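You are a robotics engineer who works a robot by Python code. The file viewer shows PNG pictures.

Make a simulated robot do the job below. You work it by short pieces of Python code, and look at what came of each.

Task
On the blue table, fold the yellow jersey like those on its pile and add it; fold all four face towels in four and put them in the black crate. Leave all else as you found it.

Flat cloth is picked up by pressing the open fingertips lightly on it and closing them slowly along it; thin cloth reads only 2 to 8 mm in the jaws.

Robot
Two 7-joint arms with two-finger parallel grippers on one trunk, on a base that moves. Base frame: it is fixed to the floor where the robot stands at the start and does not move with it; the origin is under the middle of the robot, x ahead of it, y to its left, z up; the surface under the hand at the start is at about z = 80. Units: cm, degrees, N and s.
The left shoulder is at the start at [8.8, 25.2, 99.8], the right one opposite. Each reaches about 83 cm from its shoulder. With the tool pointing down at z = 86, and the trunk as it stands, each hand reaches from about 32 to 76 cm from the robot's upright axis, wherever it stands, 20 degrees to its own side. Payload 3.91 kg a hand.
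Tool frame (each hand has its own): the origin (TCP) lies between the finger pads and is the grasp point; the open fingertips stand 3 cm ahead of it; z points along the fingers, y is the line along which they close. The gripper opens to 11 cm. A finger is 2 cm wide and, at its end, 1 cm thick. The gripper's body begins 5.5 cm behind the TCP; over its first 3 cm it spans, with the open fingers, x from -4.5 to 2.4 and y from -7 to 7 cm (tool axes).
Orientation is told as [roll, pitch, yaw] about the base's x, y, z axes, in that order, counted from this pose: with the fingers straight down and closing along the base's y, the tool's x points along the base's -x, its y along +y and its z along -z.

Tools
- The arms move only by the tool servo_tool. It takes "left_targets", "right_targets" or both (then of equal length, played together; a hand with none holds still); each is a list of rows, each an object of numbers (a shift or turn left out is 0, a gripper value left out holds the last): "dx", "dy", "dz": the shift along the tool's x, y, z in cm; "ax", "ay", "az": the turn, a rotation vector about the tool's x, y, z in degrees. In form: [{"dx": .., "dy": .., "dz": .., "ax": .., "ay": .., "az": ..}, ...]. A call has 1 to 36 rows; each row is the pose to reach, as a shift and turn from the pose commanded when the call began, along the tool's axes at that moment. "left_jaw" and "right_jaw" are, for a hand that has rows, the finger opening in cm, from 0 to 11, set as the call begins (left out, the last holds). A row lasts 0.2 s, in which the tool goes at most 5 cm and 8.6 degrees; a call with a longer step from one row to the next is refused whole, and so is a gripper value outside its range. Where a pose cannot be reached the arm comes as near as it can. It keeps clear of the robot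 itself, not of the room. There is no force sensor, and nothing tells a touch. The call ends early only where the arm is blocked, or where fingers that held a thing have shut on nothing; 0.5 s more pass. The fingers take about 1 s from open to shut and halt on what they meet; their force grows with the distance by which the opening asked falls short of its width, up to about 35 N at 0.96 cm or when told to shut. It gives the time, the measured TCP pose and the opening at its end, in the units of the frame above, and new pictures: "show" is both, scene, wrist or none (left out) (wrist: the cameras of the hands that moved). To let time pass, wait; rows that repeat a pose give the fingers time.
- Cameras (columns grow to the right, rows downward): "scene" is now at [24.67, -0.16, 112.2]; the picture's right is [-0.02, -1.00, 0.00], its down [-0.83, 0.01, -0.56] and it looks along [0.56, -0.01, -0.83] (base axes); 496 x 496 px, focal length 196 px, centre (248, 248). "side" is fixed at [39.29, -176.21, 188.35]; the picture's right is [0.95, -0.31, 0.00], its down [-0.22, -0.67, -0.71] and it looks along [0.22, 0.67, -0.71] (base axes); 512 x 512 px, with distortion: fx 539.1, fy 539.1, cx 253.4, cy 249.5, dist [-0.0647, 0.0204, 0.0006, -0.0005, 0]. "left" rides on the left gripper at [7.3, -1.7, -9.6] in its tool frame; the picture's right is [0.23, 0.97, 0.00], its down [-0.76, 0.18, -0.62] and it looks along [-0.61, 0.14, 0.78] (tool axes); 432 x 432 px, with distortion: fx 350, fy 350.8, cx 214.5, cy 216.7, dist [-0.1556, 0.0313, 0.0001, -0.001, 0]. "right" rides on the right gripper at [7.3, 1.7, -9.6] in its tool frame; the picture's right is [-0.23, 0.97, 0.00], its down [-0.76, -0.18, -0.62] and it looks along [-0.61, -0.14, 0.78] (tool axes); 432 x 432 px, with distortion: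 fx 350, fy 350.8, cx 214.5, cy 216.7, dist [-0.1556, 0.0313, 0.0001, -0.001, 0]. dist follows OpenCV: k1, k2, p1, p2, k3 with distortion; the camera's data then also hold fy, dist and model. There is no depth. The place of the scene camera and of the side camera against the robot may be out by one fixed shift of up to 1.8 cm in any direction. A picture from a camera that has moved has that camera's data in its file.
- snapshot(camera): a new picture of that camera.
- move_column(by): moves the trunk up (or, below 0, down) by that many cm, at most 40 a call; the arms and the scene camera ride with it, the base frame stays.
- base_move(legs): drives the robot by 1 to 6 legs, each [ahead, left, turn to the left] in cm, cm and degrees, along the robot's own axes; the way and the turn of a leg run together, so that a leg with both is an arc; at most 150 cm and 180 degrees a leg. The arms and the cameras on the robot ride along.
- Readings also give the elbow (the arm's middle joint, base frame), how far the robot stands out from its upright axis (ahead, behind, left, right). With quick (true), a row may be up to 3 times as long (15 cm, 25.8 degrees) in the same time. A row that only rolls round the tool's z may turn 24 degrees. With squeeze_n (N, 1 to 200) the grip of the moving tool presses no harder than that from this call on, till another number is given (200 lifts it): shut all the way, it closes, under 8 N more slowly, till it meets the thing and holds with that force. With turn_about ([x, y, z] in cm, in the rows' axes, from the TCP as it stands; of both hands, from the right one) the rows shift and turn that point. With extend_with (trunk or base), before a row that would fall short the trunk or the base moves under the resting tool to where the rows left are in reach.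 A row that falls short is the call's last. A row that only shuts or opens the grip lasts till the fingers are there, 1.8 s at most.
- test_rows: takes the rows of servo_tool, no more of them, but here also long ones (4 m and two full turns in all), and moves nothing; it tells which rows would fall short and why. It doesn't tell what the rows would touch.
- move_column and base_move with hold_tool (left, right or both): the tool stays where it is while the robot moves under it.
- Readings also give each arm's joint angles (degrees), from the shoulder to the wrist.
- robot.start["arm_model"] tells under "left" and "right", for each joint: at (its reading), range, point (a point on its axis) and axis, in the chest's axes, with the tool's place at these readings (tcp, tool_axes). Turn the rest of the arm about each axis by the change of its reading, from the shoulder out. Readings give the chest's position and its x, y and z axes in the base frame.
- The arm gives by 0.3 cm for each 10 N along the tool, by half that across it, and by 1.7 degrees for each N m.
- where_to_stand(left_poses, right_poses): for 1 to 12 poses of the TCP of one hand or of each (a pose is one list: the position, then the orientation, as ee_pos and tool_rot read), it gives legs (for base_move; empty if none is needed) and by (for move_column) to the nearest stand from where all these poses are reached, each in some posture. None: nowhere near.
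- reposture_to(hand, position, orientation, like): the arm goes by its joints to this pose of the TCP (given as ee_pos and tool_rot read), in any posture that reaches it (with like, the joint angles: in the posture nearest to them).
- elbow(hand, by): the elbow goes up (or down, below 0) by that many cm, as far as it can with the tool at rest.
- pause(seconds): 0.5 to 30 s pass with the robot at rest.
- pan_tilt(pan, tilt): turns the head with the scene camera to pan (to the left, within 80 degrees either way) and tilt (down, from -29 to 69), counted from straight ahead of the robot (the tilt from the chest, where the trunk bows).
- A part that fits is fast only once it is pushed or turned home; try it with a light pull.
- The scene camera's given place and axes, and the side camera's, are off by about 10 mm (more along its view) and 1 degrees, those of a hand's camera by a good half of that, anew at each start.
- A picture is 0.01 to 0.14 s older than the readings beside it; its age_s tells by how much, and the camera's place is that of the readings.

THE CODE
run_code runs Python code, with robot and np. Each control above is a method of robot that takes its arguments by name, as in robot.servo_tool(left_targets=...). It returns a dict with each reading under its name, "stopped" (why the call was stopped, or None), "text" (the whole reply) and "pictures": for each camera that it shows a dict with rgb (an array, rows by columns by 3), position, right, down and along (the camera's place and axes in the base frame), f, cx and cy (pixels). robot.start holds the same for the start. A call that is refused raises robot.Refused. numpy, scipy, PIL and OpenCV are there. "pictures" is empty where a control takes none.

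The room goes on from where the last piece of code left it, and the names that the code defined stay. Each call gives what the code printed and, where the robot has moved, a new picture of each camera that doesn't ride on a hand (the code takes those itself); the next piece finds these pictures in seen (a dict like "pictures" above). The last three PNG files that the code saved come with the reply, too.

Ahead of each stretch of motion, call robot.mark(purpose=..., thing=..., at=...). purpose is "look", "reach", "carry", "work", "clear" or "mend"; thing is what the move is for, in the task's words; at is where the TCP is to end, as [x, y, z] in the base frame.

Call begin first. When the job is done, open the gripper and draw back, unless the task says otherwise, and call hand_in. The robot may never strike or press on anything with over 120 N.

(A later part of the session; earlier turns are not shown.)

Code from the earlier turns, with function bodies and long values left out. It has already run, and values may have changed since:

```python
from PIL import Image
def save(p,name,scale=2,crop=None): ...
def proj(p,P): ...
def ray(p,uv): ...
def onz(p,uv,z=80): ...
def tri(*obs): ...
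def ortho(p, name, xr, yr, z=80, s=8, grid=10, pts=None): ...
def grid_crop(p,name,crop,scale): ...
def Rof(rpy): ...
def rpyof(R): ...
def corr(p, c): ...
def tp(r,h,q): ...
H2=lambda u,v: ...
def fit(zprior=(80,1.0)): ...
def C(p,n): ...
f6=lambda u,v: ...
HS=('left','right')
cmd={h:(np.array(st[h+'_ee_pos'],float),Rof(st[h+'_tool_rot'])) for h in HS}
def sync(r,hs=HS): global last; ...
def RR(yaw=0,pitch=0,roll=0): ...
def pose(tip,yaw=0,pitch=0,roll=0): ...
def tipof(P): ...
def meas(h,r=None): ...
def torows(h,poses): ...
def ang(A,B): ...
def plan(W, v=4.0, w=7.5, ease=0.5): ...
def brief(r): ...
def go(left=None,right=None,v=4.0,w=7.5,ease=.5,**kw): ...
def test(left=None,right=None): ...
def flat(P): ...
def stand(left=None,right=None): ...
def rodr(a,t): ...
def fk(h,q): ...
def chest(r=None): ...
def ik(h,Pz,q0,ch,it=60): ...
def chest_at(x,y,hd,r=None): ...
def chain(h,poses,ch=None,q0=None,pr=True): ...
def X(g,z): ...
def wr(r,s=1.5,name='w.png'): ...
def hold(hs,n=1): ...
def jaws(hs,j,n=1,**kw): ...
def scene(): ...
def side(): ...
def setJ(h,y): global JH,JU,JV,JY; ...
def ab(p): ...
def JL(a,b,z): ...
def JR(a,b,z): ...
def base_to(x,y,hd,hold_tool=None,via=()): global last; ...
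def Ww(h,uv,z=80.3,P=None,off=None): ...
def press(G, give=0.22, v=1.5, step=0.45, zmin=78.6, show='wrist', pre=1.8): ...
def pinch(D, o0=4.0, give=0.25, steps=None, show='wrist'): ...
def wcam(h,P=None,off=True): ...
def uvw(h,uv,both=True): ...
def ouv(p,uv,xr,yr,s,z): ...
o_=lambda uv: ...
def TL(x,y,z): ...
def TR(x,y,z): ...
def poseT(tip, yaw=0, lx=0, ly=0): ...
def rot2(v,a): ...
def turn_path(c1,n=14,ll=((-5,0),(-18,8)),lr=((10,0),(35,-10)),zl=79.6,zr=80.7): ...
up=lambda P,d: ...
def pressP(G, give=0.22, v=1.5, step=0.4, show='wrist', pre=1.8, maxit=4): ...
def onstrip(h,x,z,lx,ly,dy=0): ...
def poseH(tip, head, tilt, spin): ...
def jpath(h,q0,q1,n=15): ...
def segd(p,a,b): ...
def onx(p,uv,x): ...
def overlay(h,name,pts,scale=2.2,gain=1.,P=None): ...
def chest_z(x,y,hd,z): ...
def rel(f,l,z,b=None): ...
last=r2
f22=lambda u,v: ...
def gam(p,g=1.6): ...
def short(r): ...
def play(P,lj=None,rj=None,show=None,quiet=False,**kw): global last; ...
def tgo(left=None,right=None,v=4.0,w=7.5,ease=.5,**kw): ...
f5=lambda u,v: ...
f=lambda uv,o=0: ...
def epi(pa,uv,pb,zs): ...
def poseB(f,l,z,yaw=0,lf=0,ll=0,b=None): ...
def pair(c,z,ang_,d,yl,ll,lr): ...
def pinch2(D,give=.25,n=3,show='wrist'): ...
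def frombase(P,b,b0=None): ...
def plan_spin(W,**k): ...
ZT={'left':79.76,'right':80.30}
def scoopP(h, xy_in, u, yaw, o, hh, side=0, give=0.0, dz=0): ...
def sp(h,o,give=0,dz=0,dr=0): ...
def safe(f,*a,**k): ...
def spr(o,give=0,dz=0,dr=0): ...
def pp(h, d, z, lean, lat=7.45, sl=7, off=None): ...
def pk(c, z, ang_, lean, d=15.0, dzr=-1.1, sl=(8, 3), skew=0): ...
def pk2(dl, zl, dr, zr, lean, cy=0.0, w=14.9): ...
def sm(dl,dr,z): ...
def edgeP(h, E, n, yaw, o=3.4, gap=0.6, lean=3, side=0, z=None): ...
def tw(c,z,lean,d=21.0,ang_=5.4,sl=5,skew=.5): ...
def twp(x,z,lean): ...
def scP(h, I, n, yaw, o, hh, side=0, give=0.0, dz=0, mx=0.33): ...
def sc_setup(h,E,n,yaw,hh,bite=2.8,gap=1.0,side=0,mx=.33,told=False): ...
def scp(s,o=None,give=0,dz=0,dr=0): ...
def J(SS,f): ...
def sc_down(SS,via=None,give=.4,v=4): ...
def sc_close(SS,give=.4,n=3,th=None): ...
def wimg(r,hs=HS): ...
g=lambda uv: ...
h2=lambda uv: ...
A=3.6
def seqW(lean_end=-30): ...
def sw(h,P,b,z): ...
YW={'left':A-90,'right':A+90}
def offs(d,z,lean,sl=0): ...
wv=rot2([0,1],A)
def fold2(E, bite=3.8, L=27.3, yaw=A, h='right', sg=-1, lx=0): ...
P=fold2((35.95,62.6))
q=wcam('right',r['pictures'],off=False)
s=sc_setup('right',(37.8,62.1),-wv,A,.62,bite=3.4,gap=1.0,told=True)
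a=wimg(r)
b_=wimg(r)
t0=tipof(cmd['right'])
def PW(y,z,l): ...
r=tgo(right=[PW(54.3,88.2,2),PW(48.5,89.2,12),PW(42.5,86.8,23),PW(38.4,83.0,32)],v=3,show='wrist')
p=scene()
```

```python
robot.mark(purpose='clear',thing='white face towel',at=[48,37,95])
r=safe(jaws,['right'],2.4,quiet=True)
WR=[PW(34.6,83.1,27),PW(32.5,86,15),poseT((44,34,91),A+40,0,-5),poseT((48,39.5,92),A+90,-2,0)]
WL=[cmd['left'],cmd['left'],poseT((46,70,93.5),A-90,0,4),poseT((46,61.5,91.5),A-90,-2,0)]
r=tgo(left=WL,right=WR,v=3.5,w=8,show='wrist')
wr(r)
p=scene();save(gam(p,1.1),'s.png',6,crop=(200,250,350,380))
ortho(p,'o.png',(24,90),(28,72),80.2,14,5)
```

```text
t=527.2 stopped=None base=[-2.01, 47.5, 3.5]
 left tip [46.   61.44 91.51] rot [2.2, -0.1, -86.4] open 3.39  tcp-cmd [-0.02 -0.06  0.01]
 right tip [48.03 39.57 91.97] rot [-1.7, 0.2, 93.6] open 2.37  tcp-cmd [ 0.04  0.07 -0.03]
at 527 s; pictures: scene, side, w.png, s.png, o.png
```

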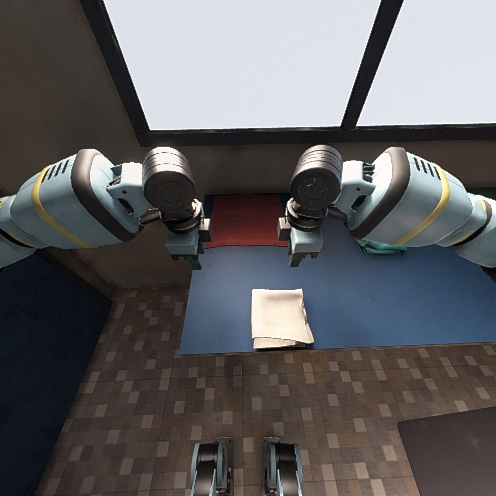

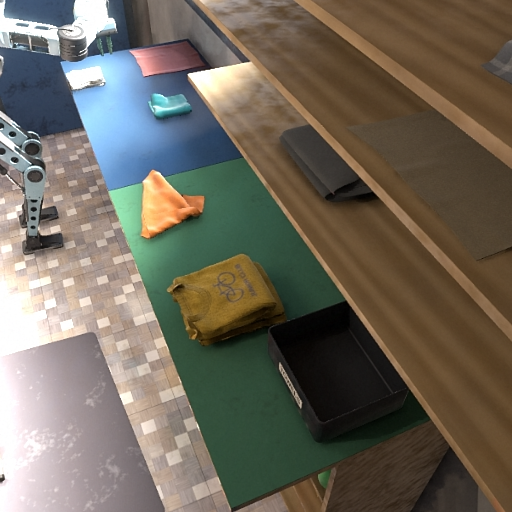

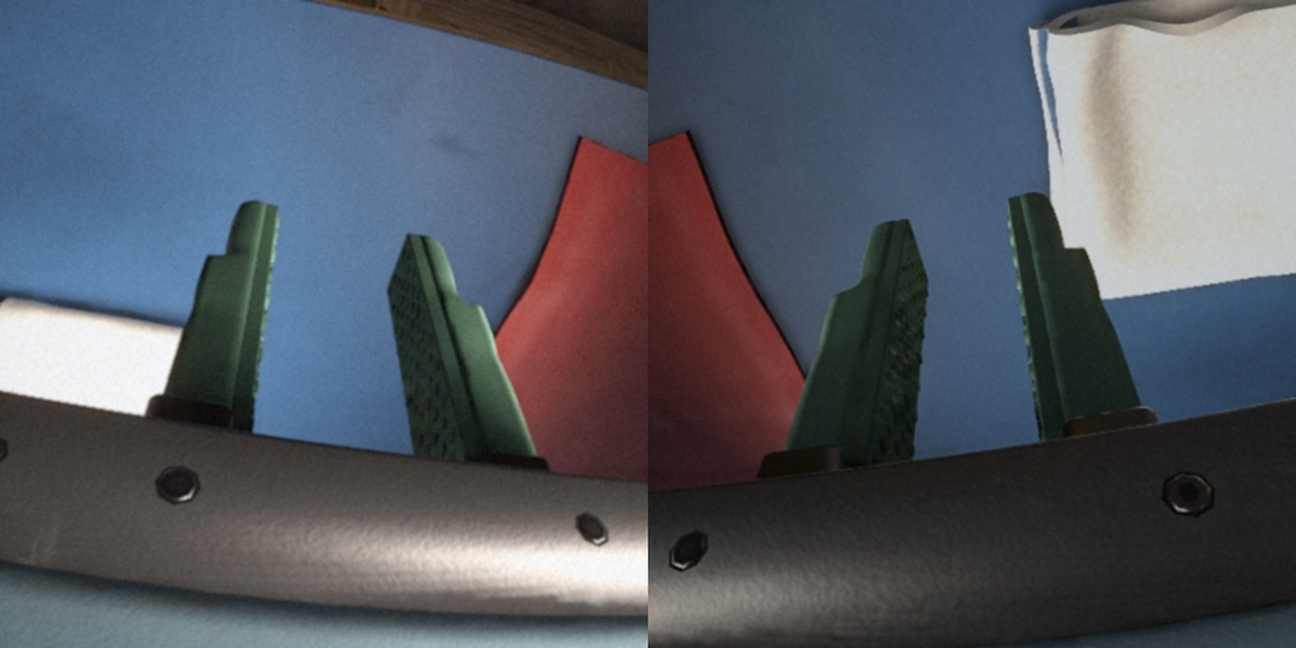

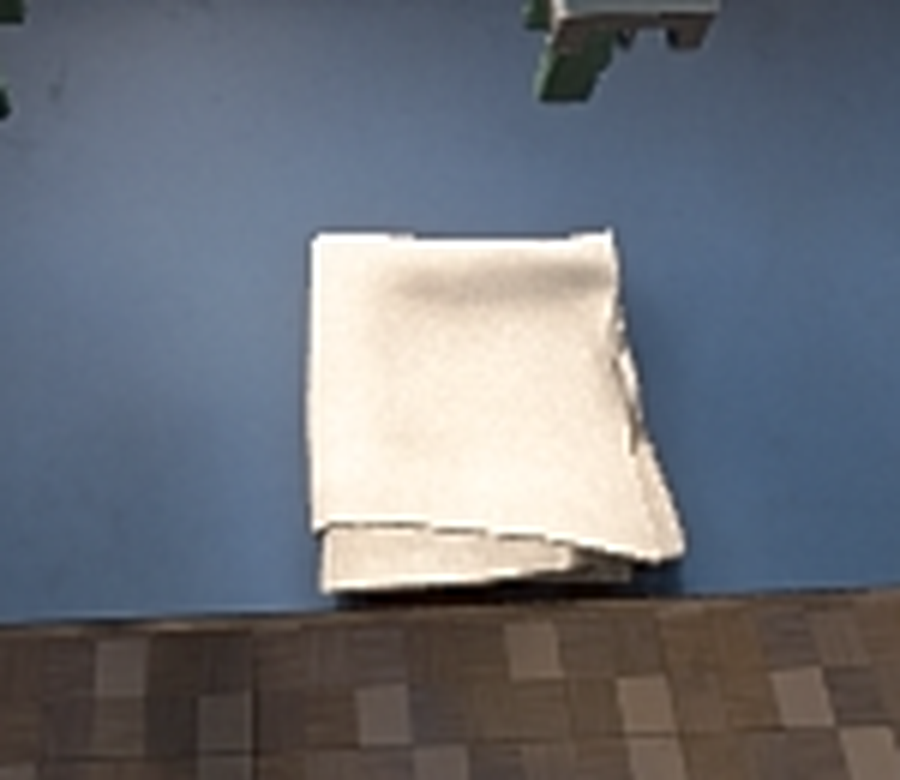

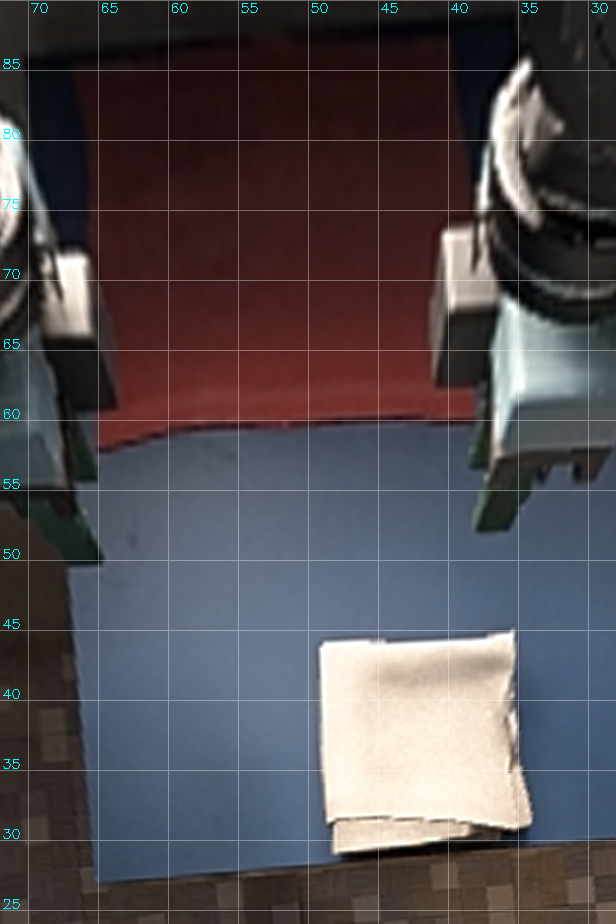

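```python
nR=rot2([1,0],A)
G={'left':edgeP('left',[59.4,61.4],nR,YW['left'],o=3.4,gap=.5,lean=3)[0],'right':edgeP('right',[61.3,41.0],nR,YW['right'],o=3.4,gap=.5,lean=3)[0]}
robot.mark(purpose='reach',thing='red face towel',at=list(map(float,(G['left'][0]+G['right'][0])/2)))
r=base_to(11,48.4,3.6)
r=tgo(left=[up(G['left'],2.5)],right=[up(G['right'],2.5)],v=3.5,lj=3.4,rj=3.4,show='wrist')
ims=[]
for h in HS:
    q=wcam(h,r['pictures'],off=False);c=tipof(G[h])[:2]
    ortho(q,'a.png',(int(c[0])-7,int(c[0])+7),(int(c[1])-7,int(c[1])+7),ZT[h]+.2,45,1,pts=[c+1.7*nR,c-1.7*nR]);ims.append(np.array(Image.open('a.png')))
save(np.hstack(ims),'o.png',1)
```

```text
[[13.040764929478295, 0.09269965493329697, 0.10000000000000009]]
t=528.3 stopped=None base=[11.15, 48.2, 3.5]
 left tip [59.63 62.48 91.3 ] rot [1.8, -0.2, -86.3] open 3.39  tcp-cmd [0. 0. 0.]
 right tip [61.59 40.53 91.78] rot [-1.4, 0.2, 93.6] open 2.37  tcp-cmd [0. 0. 0.]
t=529.4 stopped=None base=[11.16, 48.2, 3.5]
 left tip [60.28 61.43 82.66] rot [3.0, -0.2, -86.3] open 3.39  tcp-cmd [-0.32 -0.04  0.23]
 right tip [62.12 41.05 83.25] rot [-3.1, -0.2, 93.5] open 3.38  tcp-cmd [-0.38 -0.04  0.2 ]
at 529 s; pictures: scene, side, a.png, o.png
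```

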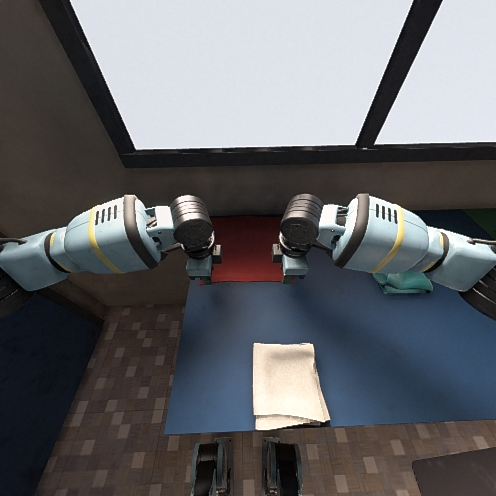

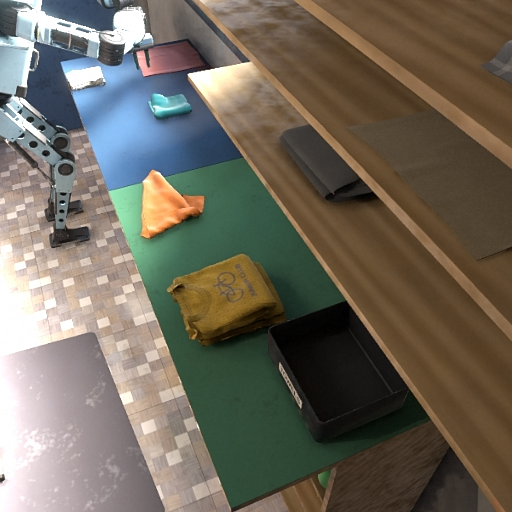

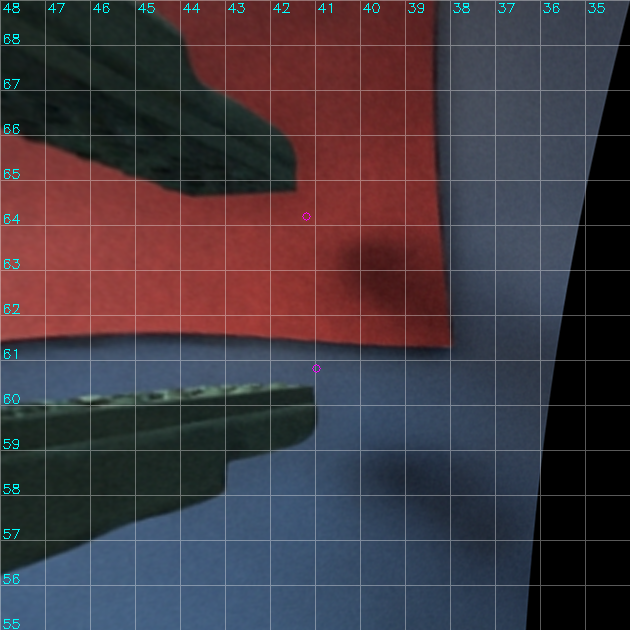

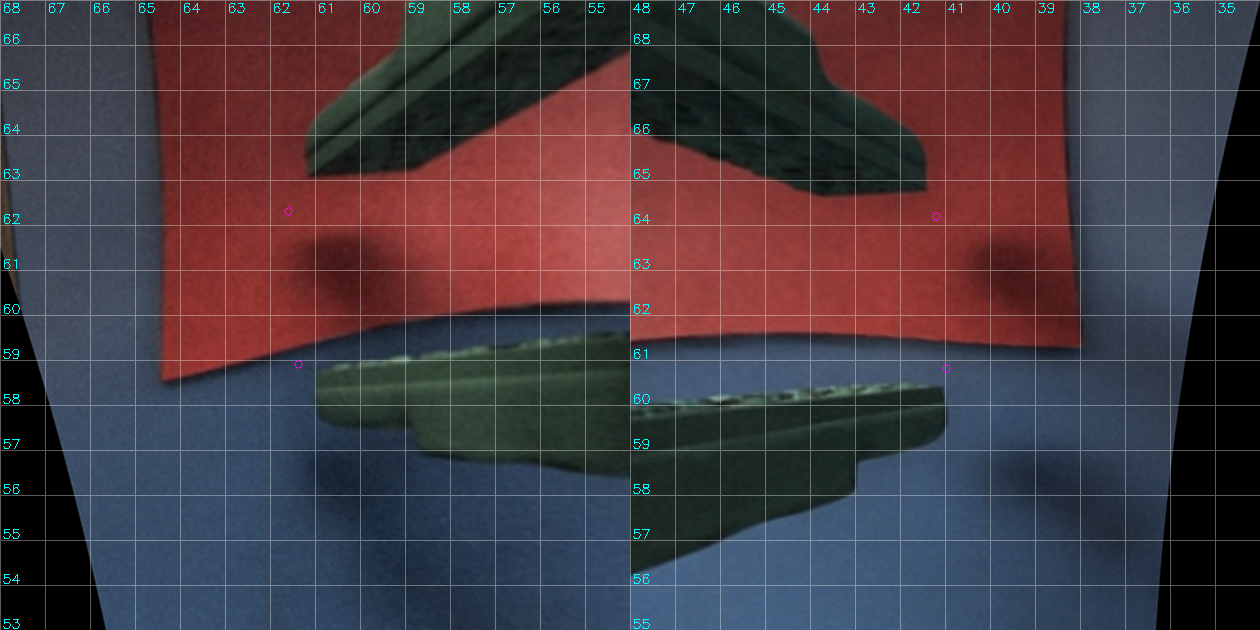

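```python
sync(last)
G['left']=edgeP('left',[59.3,61.4],nR,YW['left'],o=3.4,gap=.55,lean=3)[0];G['right']=edgeP('right',[61.45,41.05],nR,YW['right'],o=3.4,gap=.55,lean=3)[0]
r=pressP(G,pre=1.0)
r=pinch2({h:nR*1.5 for h in HS})
PG={h:tipof(cmd[h]) for h in HS}
if min(r['left_opening'],r['right_opening'])>.2:
    S=[offs(-1.5,83.5,-4),offs(-9,86.5,-8),offs(-17,88,-5)]
    robot.mark(purpose='carry',thing='red face towel',at=list(map(float,(S[-1][0][0]+S[-1][1][0])/2)))
    r=tgo(left=[s[0] for s in S],right=[s[1] for s in S],v=2.8,show='wrist')
wr(r)
p=scene();save(gam(p,1.3),'s.png',4,crop=(130,190,370,440))
ortho(dict(p,rgb=gam(p,1.4)),'o.png',(45,85),(30,72),80.2,22,2)
```

```text
t=530.1 stopped=None base=[11.15, 48.19, 3.5]
 left tip [60.46 61.43 79.99] rot [3.3, 0.2, -86.3] open 3.40  tcp-cmd [-0.   -0.05  0.28]
 right tip [62.67 41.06 80.55] rot [-3.3, 0.3, 93.5] open 3.38  tcp-cmd [ 0.06 -0.04  0.21]
t=532.6 stopped=None base=[11.15, 48.19, 3.5]
 left tip [61.88 61.54 80.1 ] rot [3.3, -0.2, -86.4] open 0.46  tcp-cmd [-0.08 -0.02  0.36]
 right tip [64.12 41.26 80.58] rot [-3.2, 0.0, 93.7] open 0.40  tcp-cmd [0.01 0.04 0.29]
t=534.8 stopped=None base=[11.16, 48.2, 3.5]
 left tip [44.91 60.47 87.63] rot [5.1, 0.0, -86.4] open 0.46  tcp-cmd [-0.08 -0.03 -0.07]
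 right tip [47.22 40.13 88.39] rot [-5.2, 0.4, 93.6] open 0.40  tcp-cmd [ 0.08 -0.   -0.01]
at 535 s; pictures: scene, side, w.png, s.png, o.png
```

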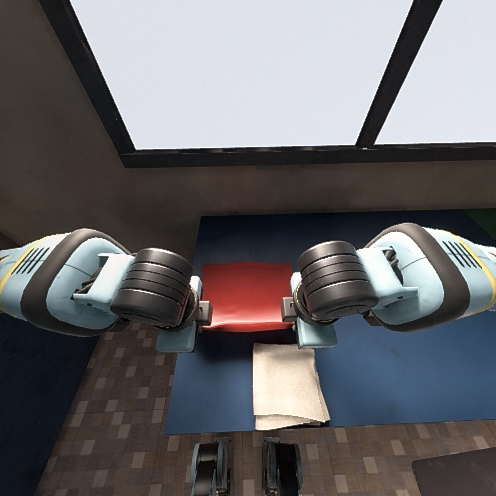

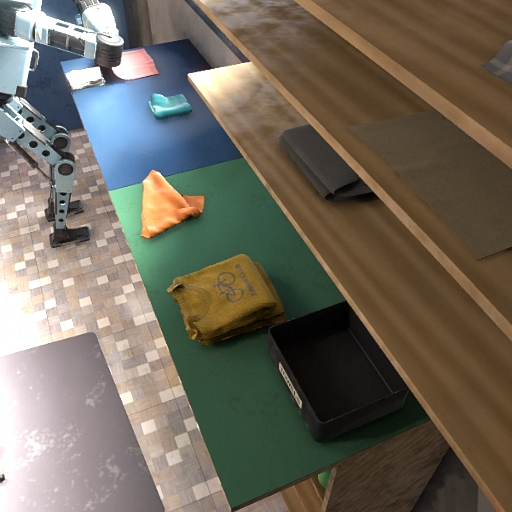

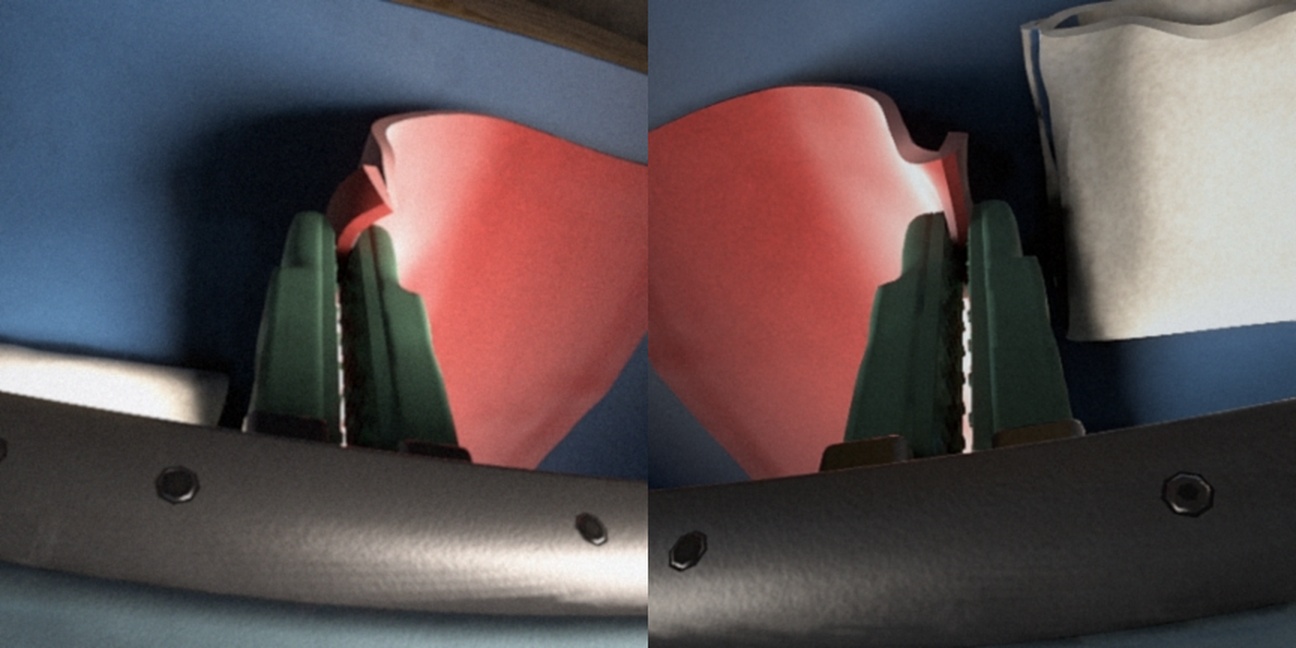

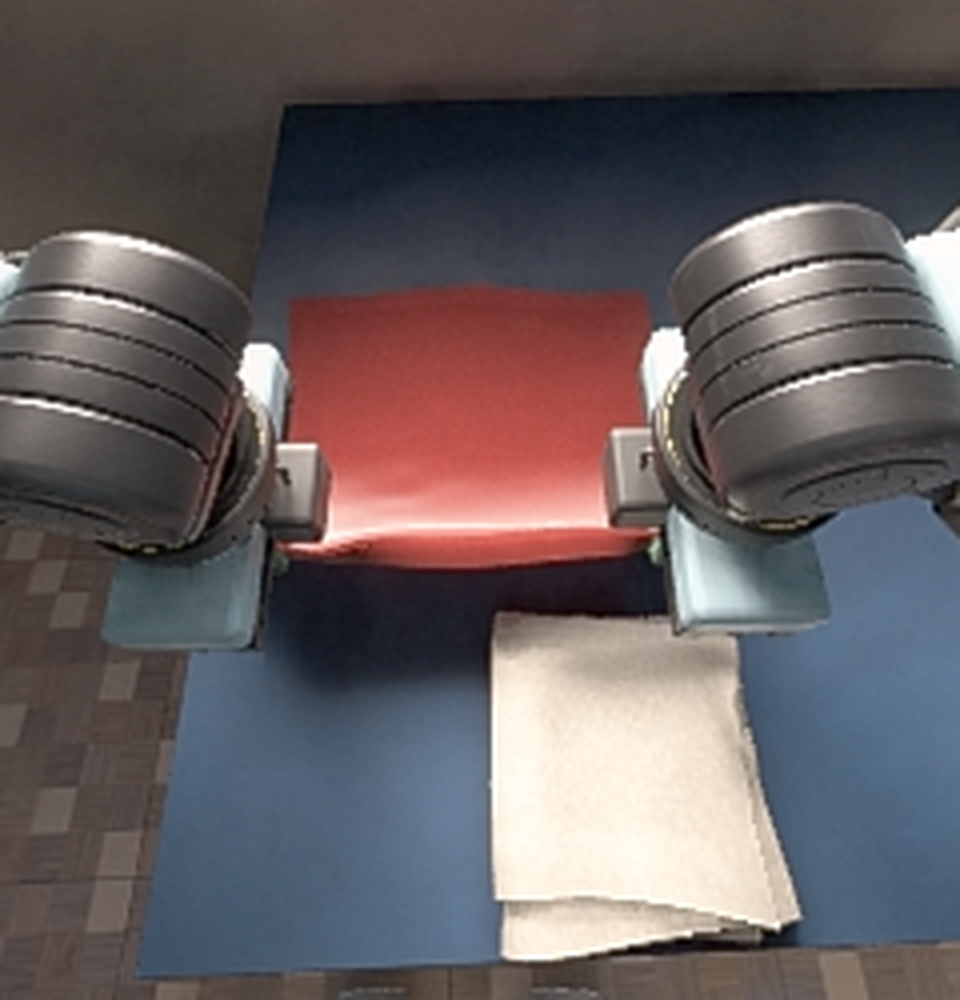

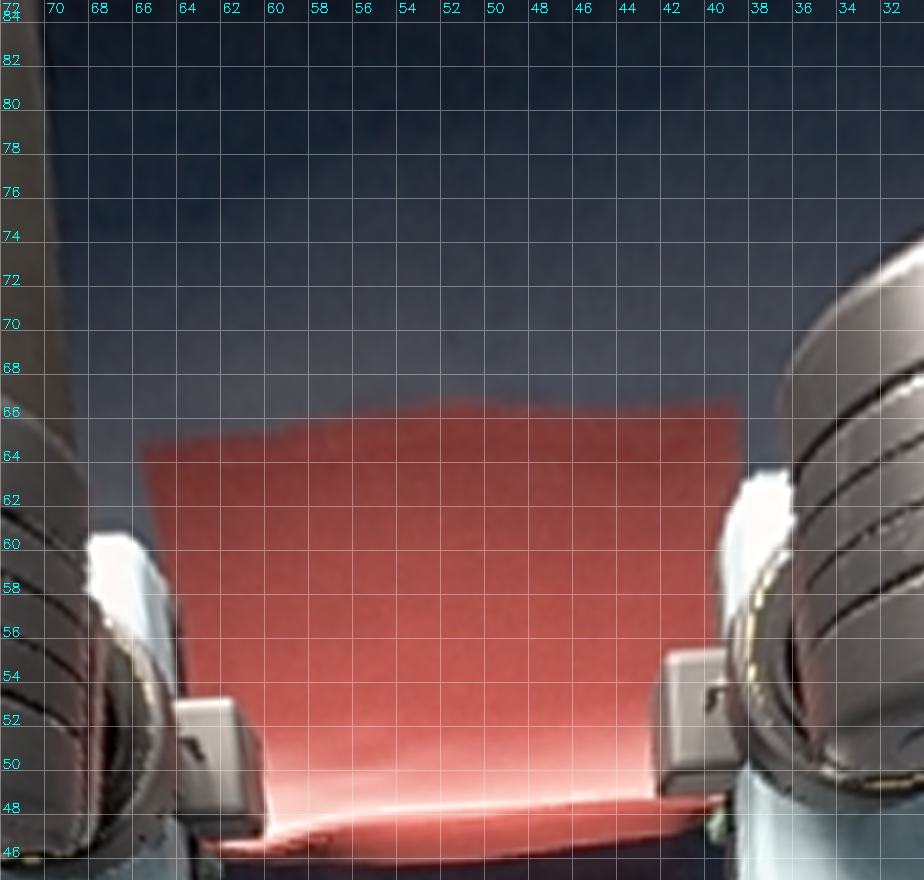

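```python
S=[offs(-13.5,89.2,4),offs(-8.5,88.9,14),offs(-2.6,86.3,23),offs(1.6,82.2,29)]
robot.mark(purpose='work',thing='red face towel',at=list(map(float,(S[-1][0][0]+S[-1][1][0])/2)))
print(test(left=[s[0] for s in S]+[offs(5.2,82.2,21)[0]],right=[s[1] for s in S]+[offs(5.2,82.2,21)[1]]))
r=tgo(left=[s[0] for s in S],right=[s[1] for s in S],v=3.2,show='wrist');wr(r)
p=scene();save(gam(p,1.3),'s.png',5,crop=(160,200,350,370))
```

```text
every row is in reach
t=537.0 stopped=None base=[11.15, 48.19, 3.5]
 left tip [63.56 61.65 81.88] rot [-28.6, 0.2, -86.5] open 0.45  tcp-cmd [-0.   -0.03 -0.01]
 right tip [65.79 41.34 82.59] rot [28.8, 0.2, 93.5] open 0.40  tcp-cmd [ 0.09  0.03 -0.  ]
at 537 s; pictures: scene, side, w.png, s.png
```

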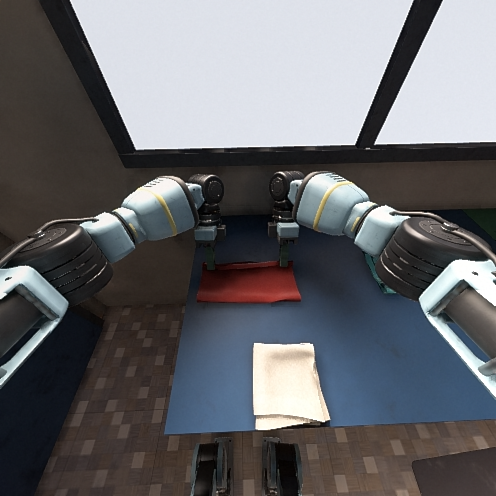

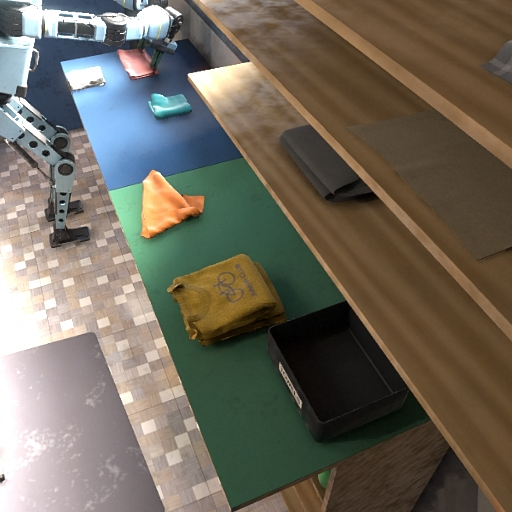

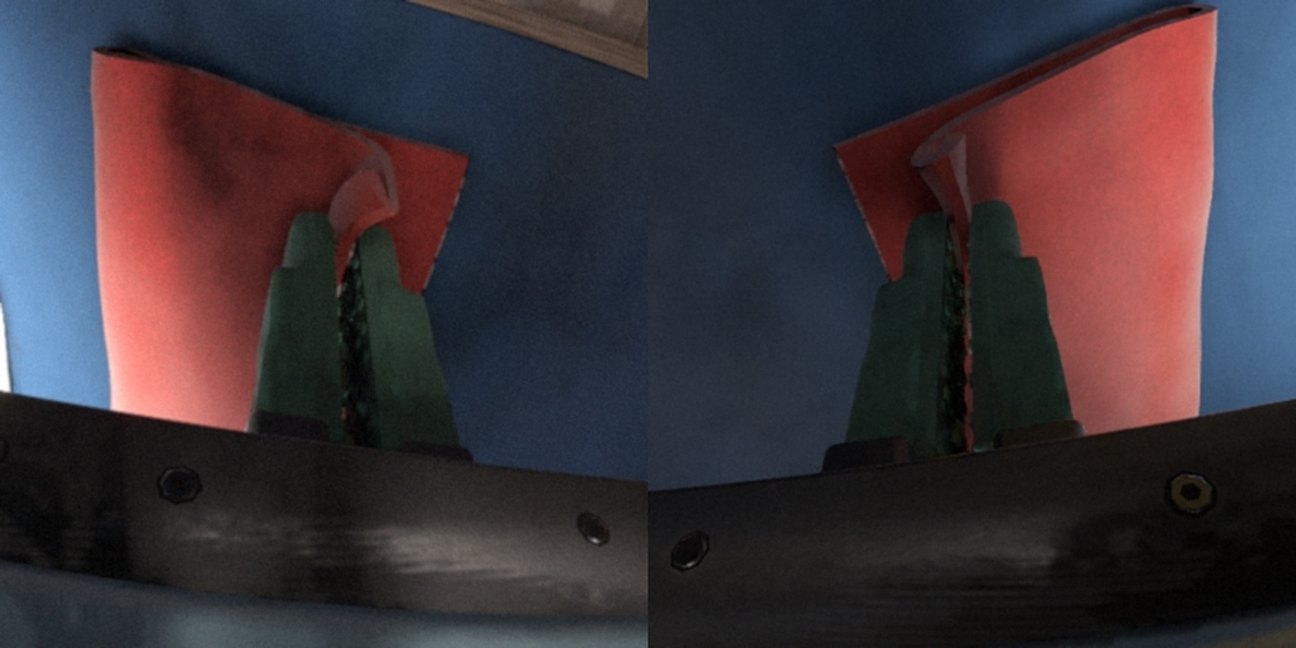

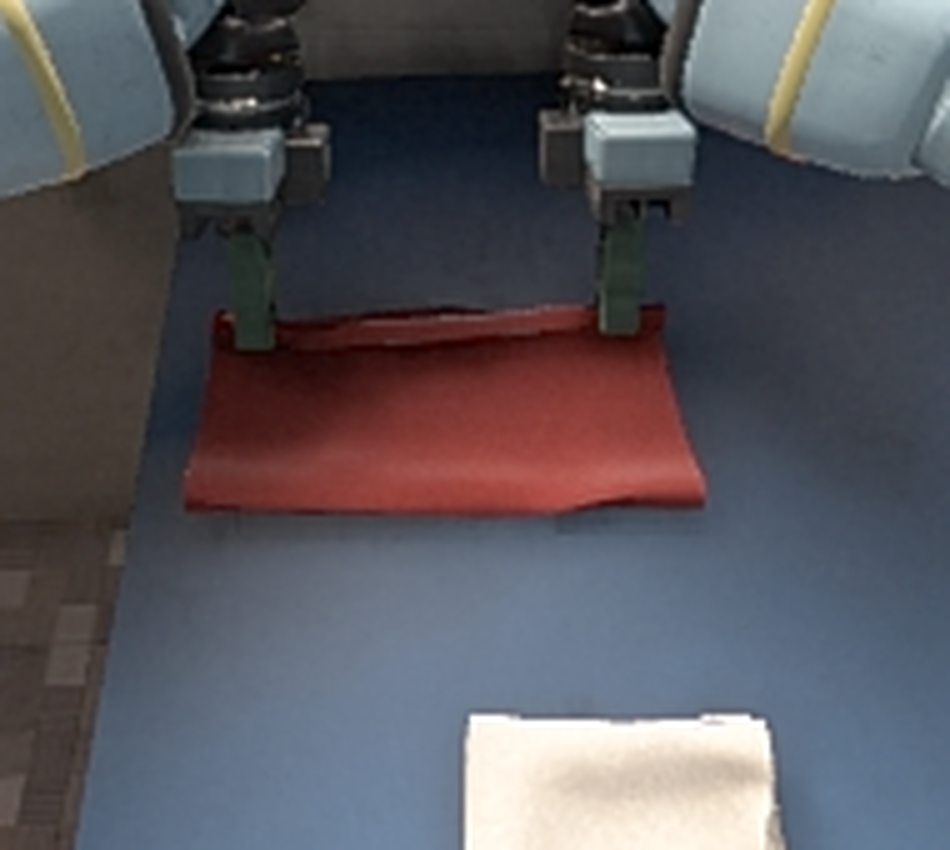

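```python
robot.mark(purpose='clear',thing='red face towel',at=[60,50,94])
r=safe(jaws,HS,2.2,quiet=True)
S=[offs(5.2,82.2,21),offs(6.2,85,11)]
WL=[s[0] for s in S]+[poseT((63,58,91),A-60,0,0)]
WR=[s[1] for s in S]+[poseT((62,32,92),A+70,0,-4)]
r=tgo(left=WL,right=WR,v=3.2,show='wrist');wr(r)
p=scene();save(gam(p,1.3),'s.png',5,crop=(160,200,350,370))
ortho(dict(p,rgb=gam(p,1.4)),'o.png',(46,72),(32,70),80.5,24,2)
sd=side()
for uv in [(269,328),(347,302),(405,392),(320,423)]: print(onz(sd,uv,90).round(1))
```

```text
t=540.9 stopped=None base=[11.16, 48.2, 3.5]
 left tip [62.99 58.   90.95] rot [0.2, 0.0, -56.5] open 2.25  tcp-cmd [-0.02 -0.01 -0.05]
 right tip [62.06 31.98 92.04] rot [0.9, -3.8, 73.7] open 2.21  tcp-cmd [ 0.05 -0.01  0.04]
[  64.5 -108.3   90. ]
[  84.4 -107.    90. ]
[  85.6 -132.5   90. ]
[  66.4 -133.2   90. ]
at 541 s; pictures: scene, side, w.png, s.png, o.png
```

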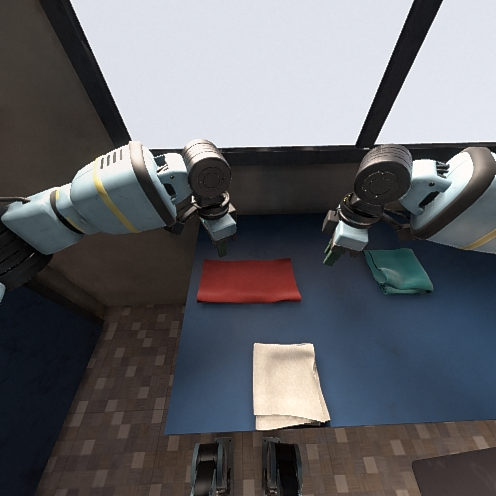

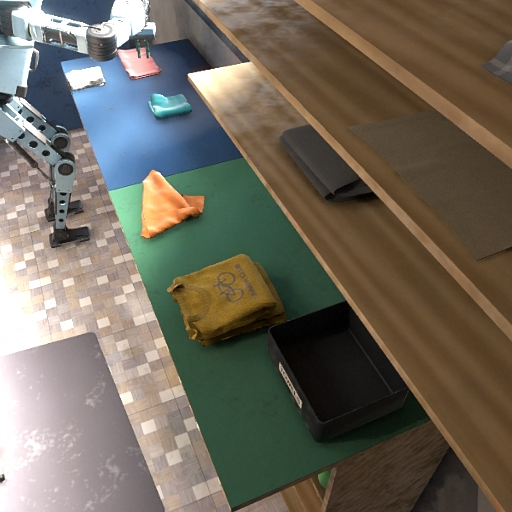

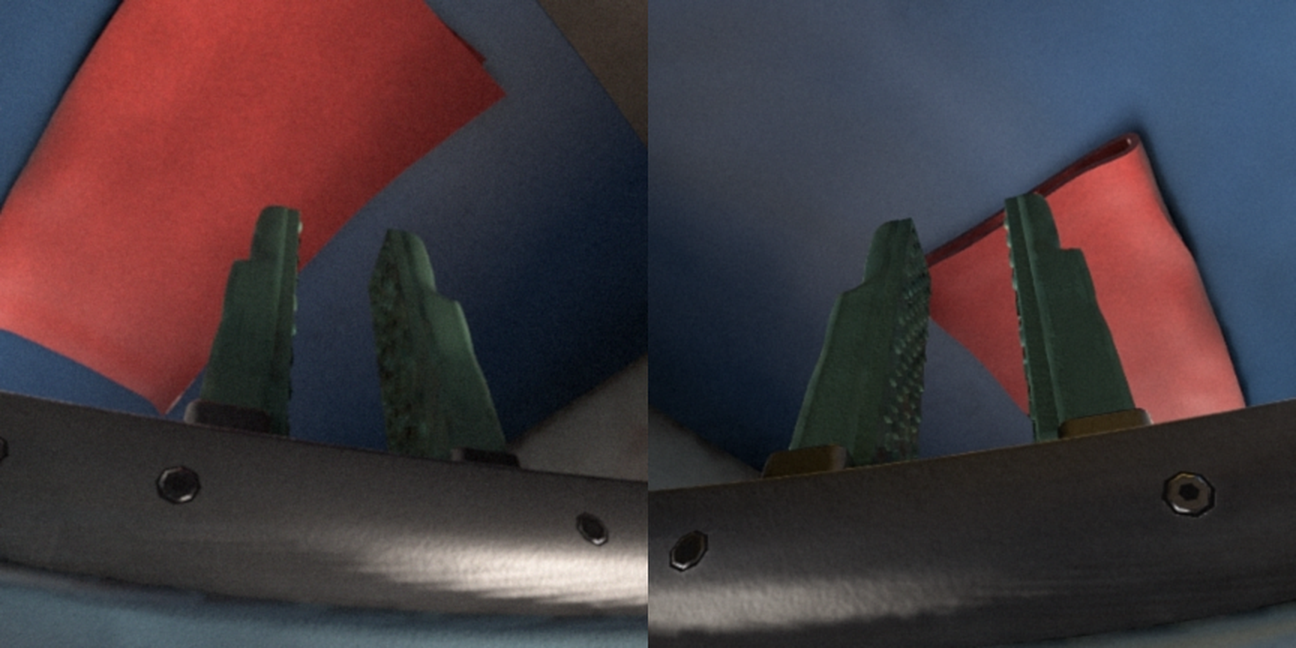

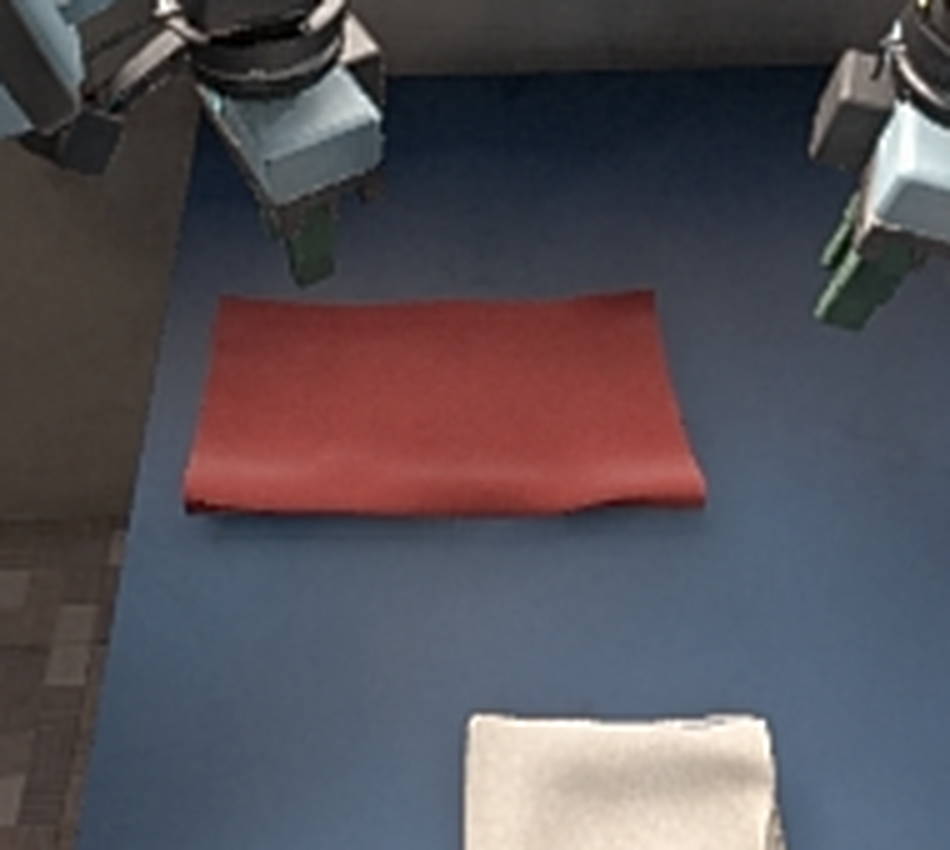

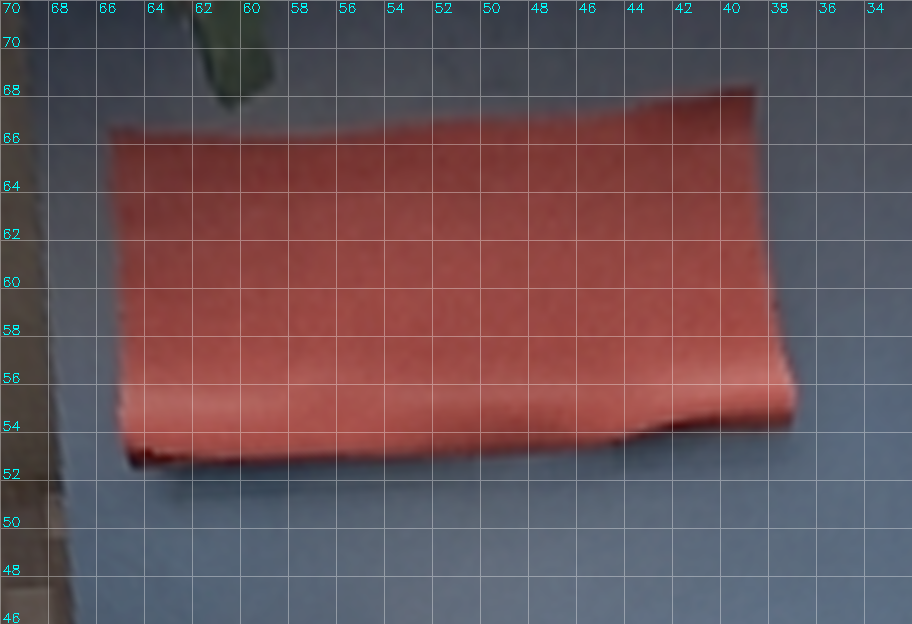

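```python
s=sc_setup('left',(60.7,37.8),wv,A,.62,bite=3.4,gap=1.0)
WL=[poseT((62,48,89),A-25,0,-3),scp(s,dz=4),scp(s,dz=2.2)]
WR=[poseT((55,22,94),A+45,0,-7),poseT((50,17,95),A+25,0,-8),poseT((49,16.5,95),A+20,0,-8)]
print(test(left=WL+[scp(s,o=.62,give=.4)],right=WR+WR[-1:]))
robot.mark(purpose='reach',thing='red face towel',at=list(map(float,scp(s)[0])))
r=tgo(left=WL,right=WR,v=4,w=8,lj=s['o'],rj=4.8,show='wrist')
q=wcam('left',r['pictures'],off=False)
ortho(dict(q,rgb=gam(q,1.4)),'o.png',(53,70),(31,45),ZT['left']+.5,45,1,pts=[s['I'],s['I']-wv*4.4])
save(gam(r['pictures']['left'],1.4),'w.png',1.5)
```

```text
left hand would fall short: row 3, 4 (row 3: the arm would meet the robot's body; short by 1.4 cm and 0.0 degrees; no clear posture reaches the last pose from here; it does with the base 0.0 cm ahead and -10.0 to the left; it does with the tool turned by [-30.0, -2.0, 0.0] degrees about the base axes; with extend_with the robot looks for a place from which the rows are in reach)
left hand would fall short: row 10 (row 10: the arm would meet the robot's body; short by 1.6 cm and 1.0 degrees; no clear posture reaches the last pose from here; it does with the base 10.0 cm ahead and 0.0 to the left; it does with the tool turned by [-15.0, -1.0, 0.0] degrees about the base axes; with extend_with the robot looks for a place from which the rows are in reach)
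Traceback (most recent call last):
  File "code218", line 6, in <module>
    r=tgo(left=WL,right=WR,v=4,w=8,lj=s['o'],rj=4.8,show='wrist')
  File "code84", line 21, in tgo
    if 'short' in t: print(t);raise RuntimeError('not in reach')
                              ^^^^^^^^^^^^^^^^^^^^^^^^^^^^^^^^^^
RuntimeError: not in reach
at 541 s; pictures: scene, side
```

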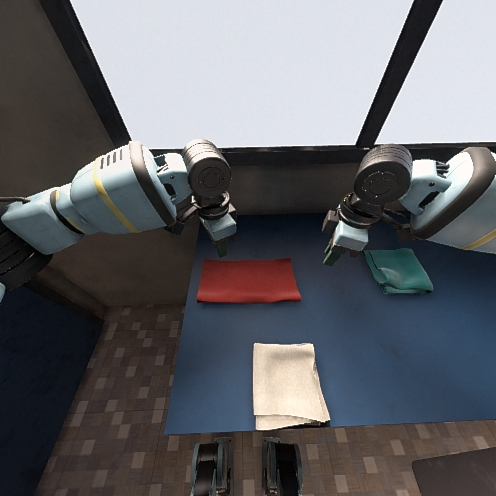

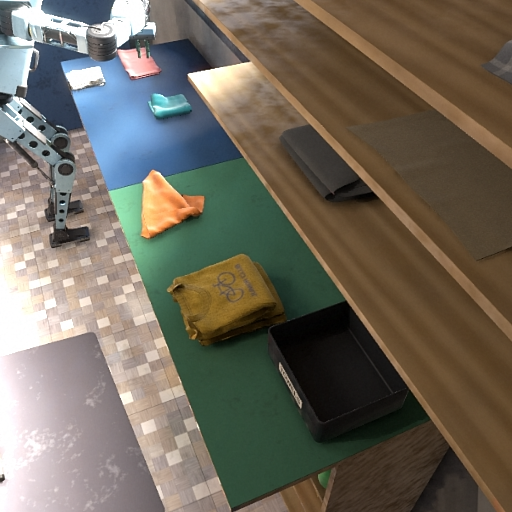

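```python
sR=sc_setup('left',(60,50.8),wv,A,1.15,bite=3.6,gap=1.0)
sW=sc_setup('right',(37,49.0),-wv,A,1.15,bite=3.6,gap=1.0)
def PRd(y,z,l): return poseT((61.3-(y-41)*np.tan(np.radians(3.6)),y,z),A,*(wv*l))
for b in [(11,47,-7),(10,44,-5),(9,46,-9),(8,43,-6)]:
    L=[scp(s,dz=4),scp(s,give=.4),scp(s,o=.62,give=.4),PRd(51,89,10),PRd(62,82.5,32),scp(sR),scp(sR,o=1.2),poseT((60,62,98),A,0,0),poseT((55,68,98),A-90,0,0),poseT((55,68,98),A-90,0,0),poseT((55,68,98),A-90,0,0)]
    Rr_=[poseT((48,14,95),A+20,0,-8)]*8+[scp(sW,dz=4),scp(sW),scp(sW,o=1.2)]
    print(b,test(left=[frombase(x,b) for x in L],right=[frombase(x,b) for x in Rr_]))
```

```text
(11, 47, -7) every row is in reach
(10, 44, -5) every row is in reach
(9, 46, -9) every row is in reach
(8, 43, -6) every row is in reach
at 541 s; pictures: scene, side
```

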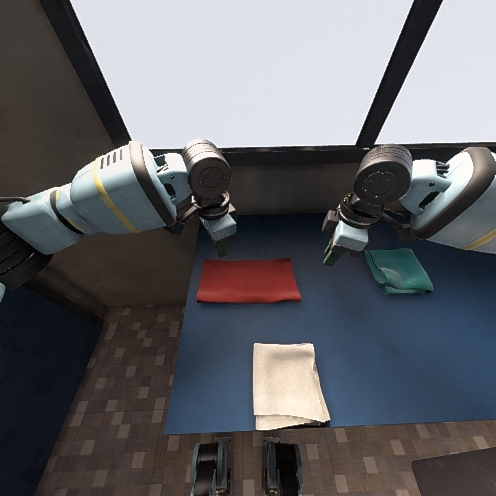

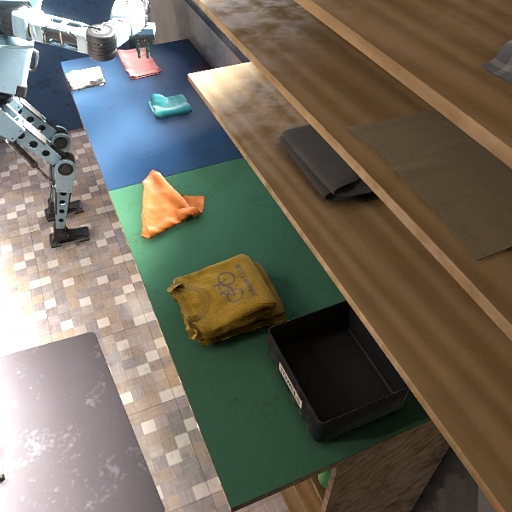

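```python
robot.mark(purpose='reach',thing='red face towel',at=list(map(float,scp(s)[0])))
def resync():
    import time
    time.sleep(.6);r=robot.snapshot(camera='scene')
    if 'left_ee_pos' in r: sync(r)
    else: print('no readings')
    return r
r=base_to(9.5,44,-5);resync()
WL=[poseT((61.7,42.5,88),A-25,0,-3),scp(s,dz=4),scp(s,dz=2.2)]
WR=[poseT((53,17.5,94),A+40,0,-7),poseT((49,15,95),A+23,0,-8),poseT((48.5,14.5,95),A+20,0,-8)]
r=tgo(left=WL,right=WR,v=4,w=8,lj=s['o'],rj=4.6,show='wrist')
q=wcam('left',r['pictures'],off=False)
ortho(dict(q,rgb=gam(q,1.4)),'o.png',(53,70),(31,45),ZT['left']+.5,45,1,pts=[s['I'],s['I']-wv*4.4])
save(gam(r['pictures']['left'],1.4),'w.png',1.5)
```

```text
[[-1.6063541446579688, -4.225242493159707, -8.5]]
t=542.3 stopped=None base=[9.86, 44.29, -5.1]
 left tip [62.07 45.98 91.  ] rot [0.2, 0.0, -65.1] open 2.25  tcp-cmd [0. 0. 0.]
 right tip [57.32 20.45 92.01] rot [1.0, -3.8, 65.3] open 2.21  tcp-cmd [0. 0. 0.]
no readings
t=544.9 stopped=None base=[9.85, 44.28, -5.1]
 left tip [61.44 38.62 82.33] rot [6.5, 0.1, 3.8] open 4.35  tcp-cmd [0.02 0.01 0.  ]
 right tip [48.53 14.59 95.  ] rot [7.5, -3.3, 23.5] open 4.60  tcp-cmd [ 0.03  0.08 -0.  ]
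at 545 s; pictures: scene, side, o.png, w.png
```

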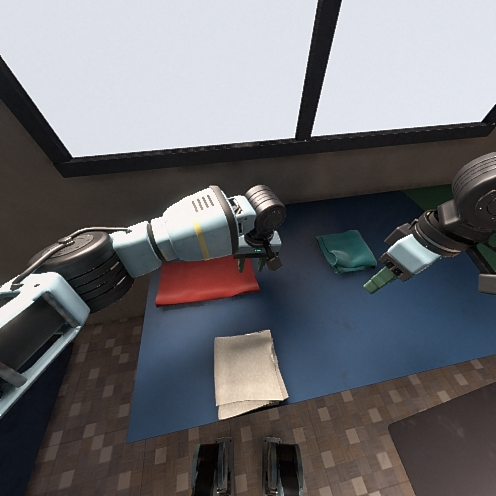

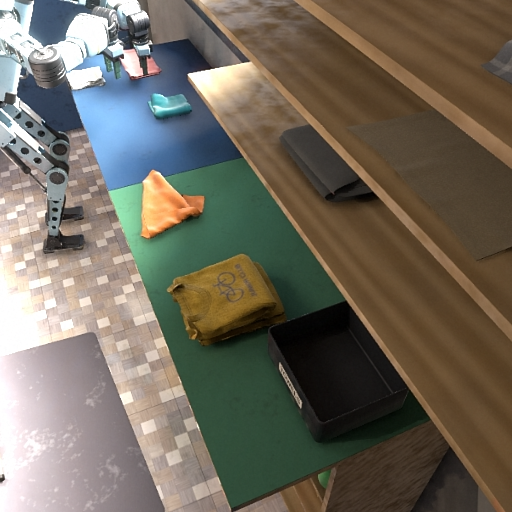

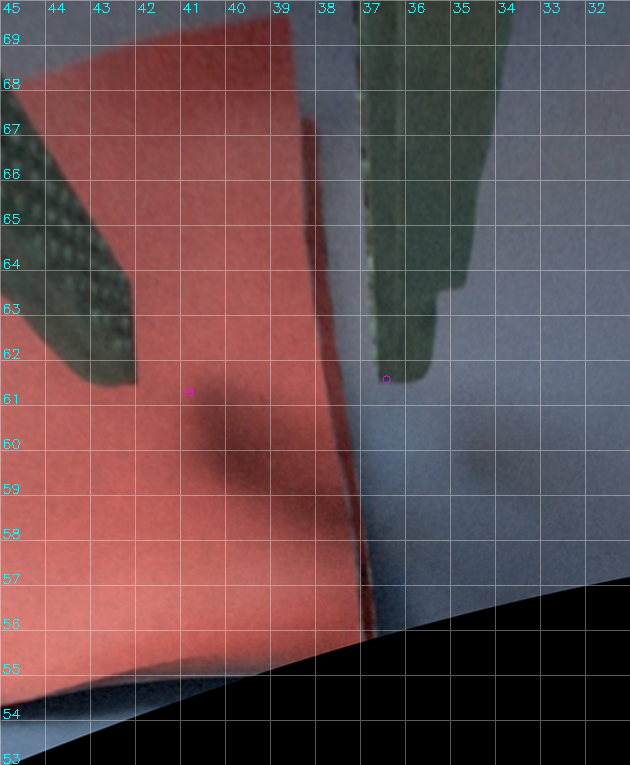

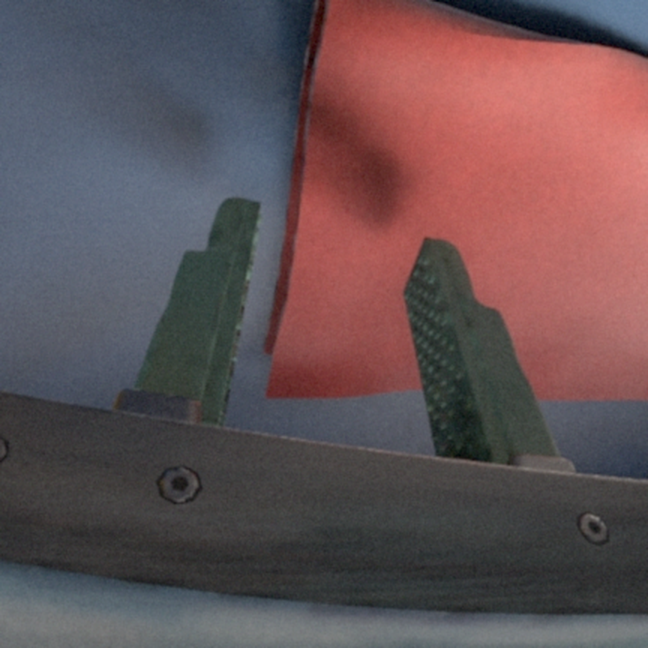

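```python
r=play(plan({'left':[scp(s,give=.4)]},v=1.2),show='wrist');a=wimg(r)
r=sc_close([s]);b_=wimg(r)
t0=tipof(cmd['left'])
robot.mark(purpose='work',thing='red face towel',at=[61,42,87.5])
r=go(left=poseT(X(t0[:2]+1.5*wv,84.4),A,0,-6),v=2.5,show='wrist')
save(gam(np.hstack([a,b_,wimg(r)]),1.4),'w.png',1.2)
p=scene();save(gam(p,1.3),'s.png',6,crop=(140,220,300,340))
```

```text
t=545.9 stopped=None base=[9.85, 44.28, -5.1]
 left tip [61.43 38.58 80.18] rot [6.4, 0.0, 3.7] open 4.33  tcp-cmd [ 0.   -0.02  0.45]
 right tip [48.44 14.61 95.06] rot [7.4, -3.3, 23.6] open 4.60  tcp-cmd [-0.06  0.11  0.06]
t=548.2 stopped=None base=[9.85, 44.28, -5.1]
 left tip [61.38 39.87 80.18] rot [18.8, 0.1, 3.6] open 0.65  tcp-cmd [ 0.06 -0.23  0.31]
 right tip [48.49 14.59 95.01] rot [7.4, -3.3, 23.6] open 4.60  tcp-cmd [-0.01  0.09  0.01]
t=549.3 stopped=None base=[9.85, 44.28, -5.1]
 left tip [61.31 41.7  84.37] rot [6.1, -0.4, 3.5] open 0.63  tcp-cmd [ 0.08  0.07 -0.03]
 right tip [48.53 14.59 95.  ] rot [7.5, -3.3, 23.5] open 4.60  tcp-cmd [ 0.03  0.08 -0.  ]
at 549 s; pictures: scene, side, w.png, s.png
```

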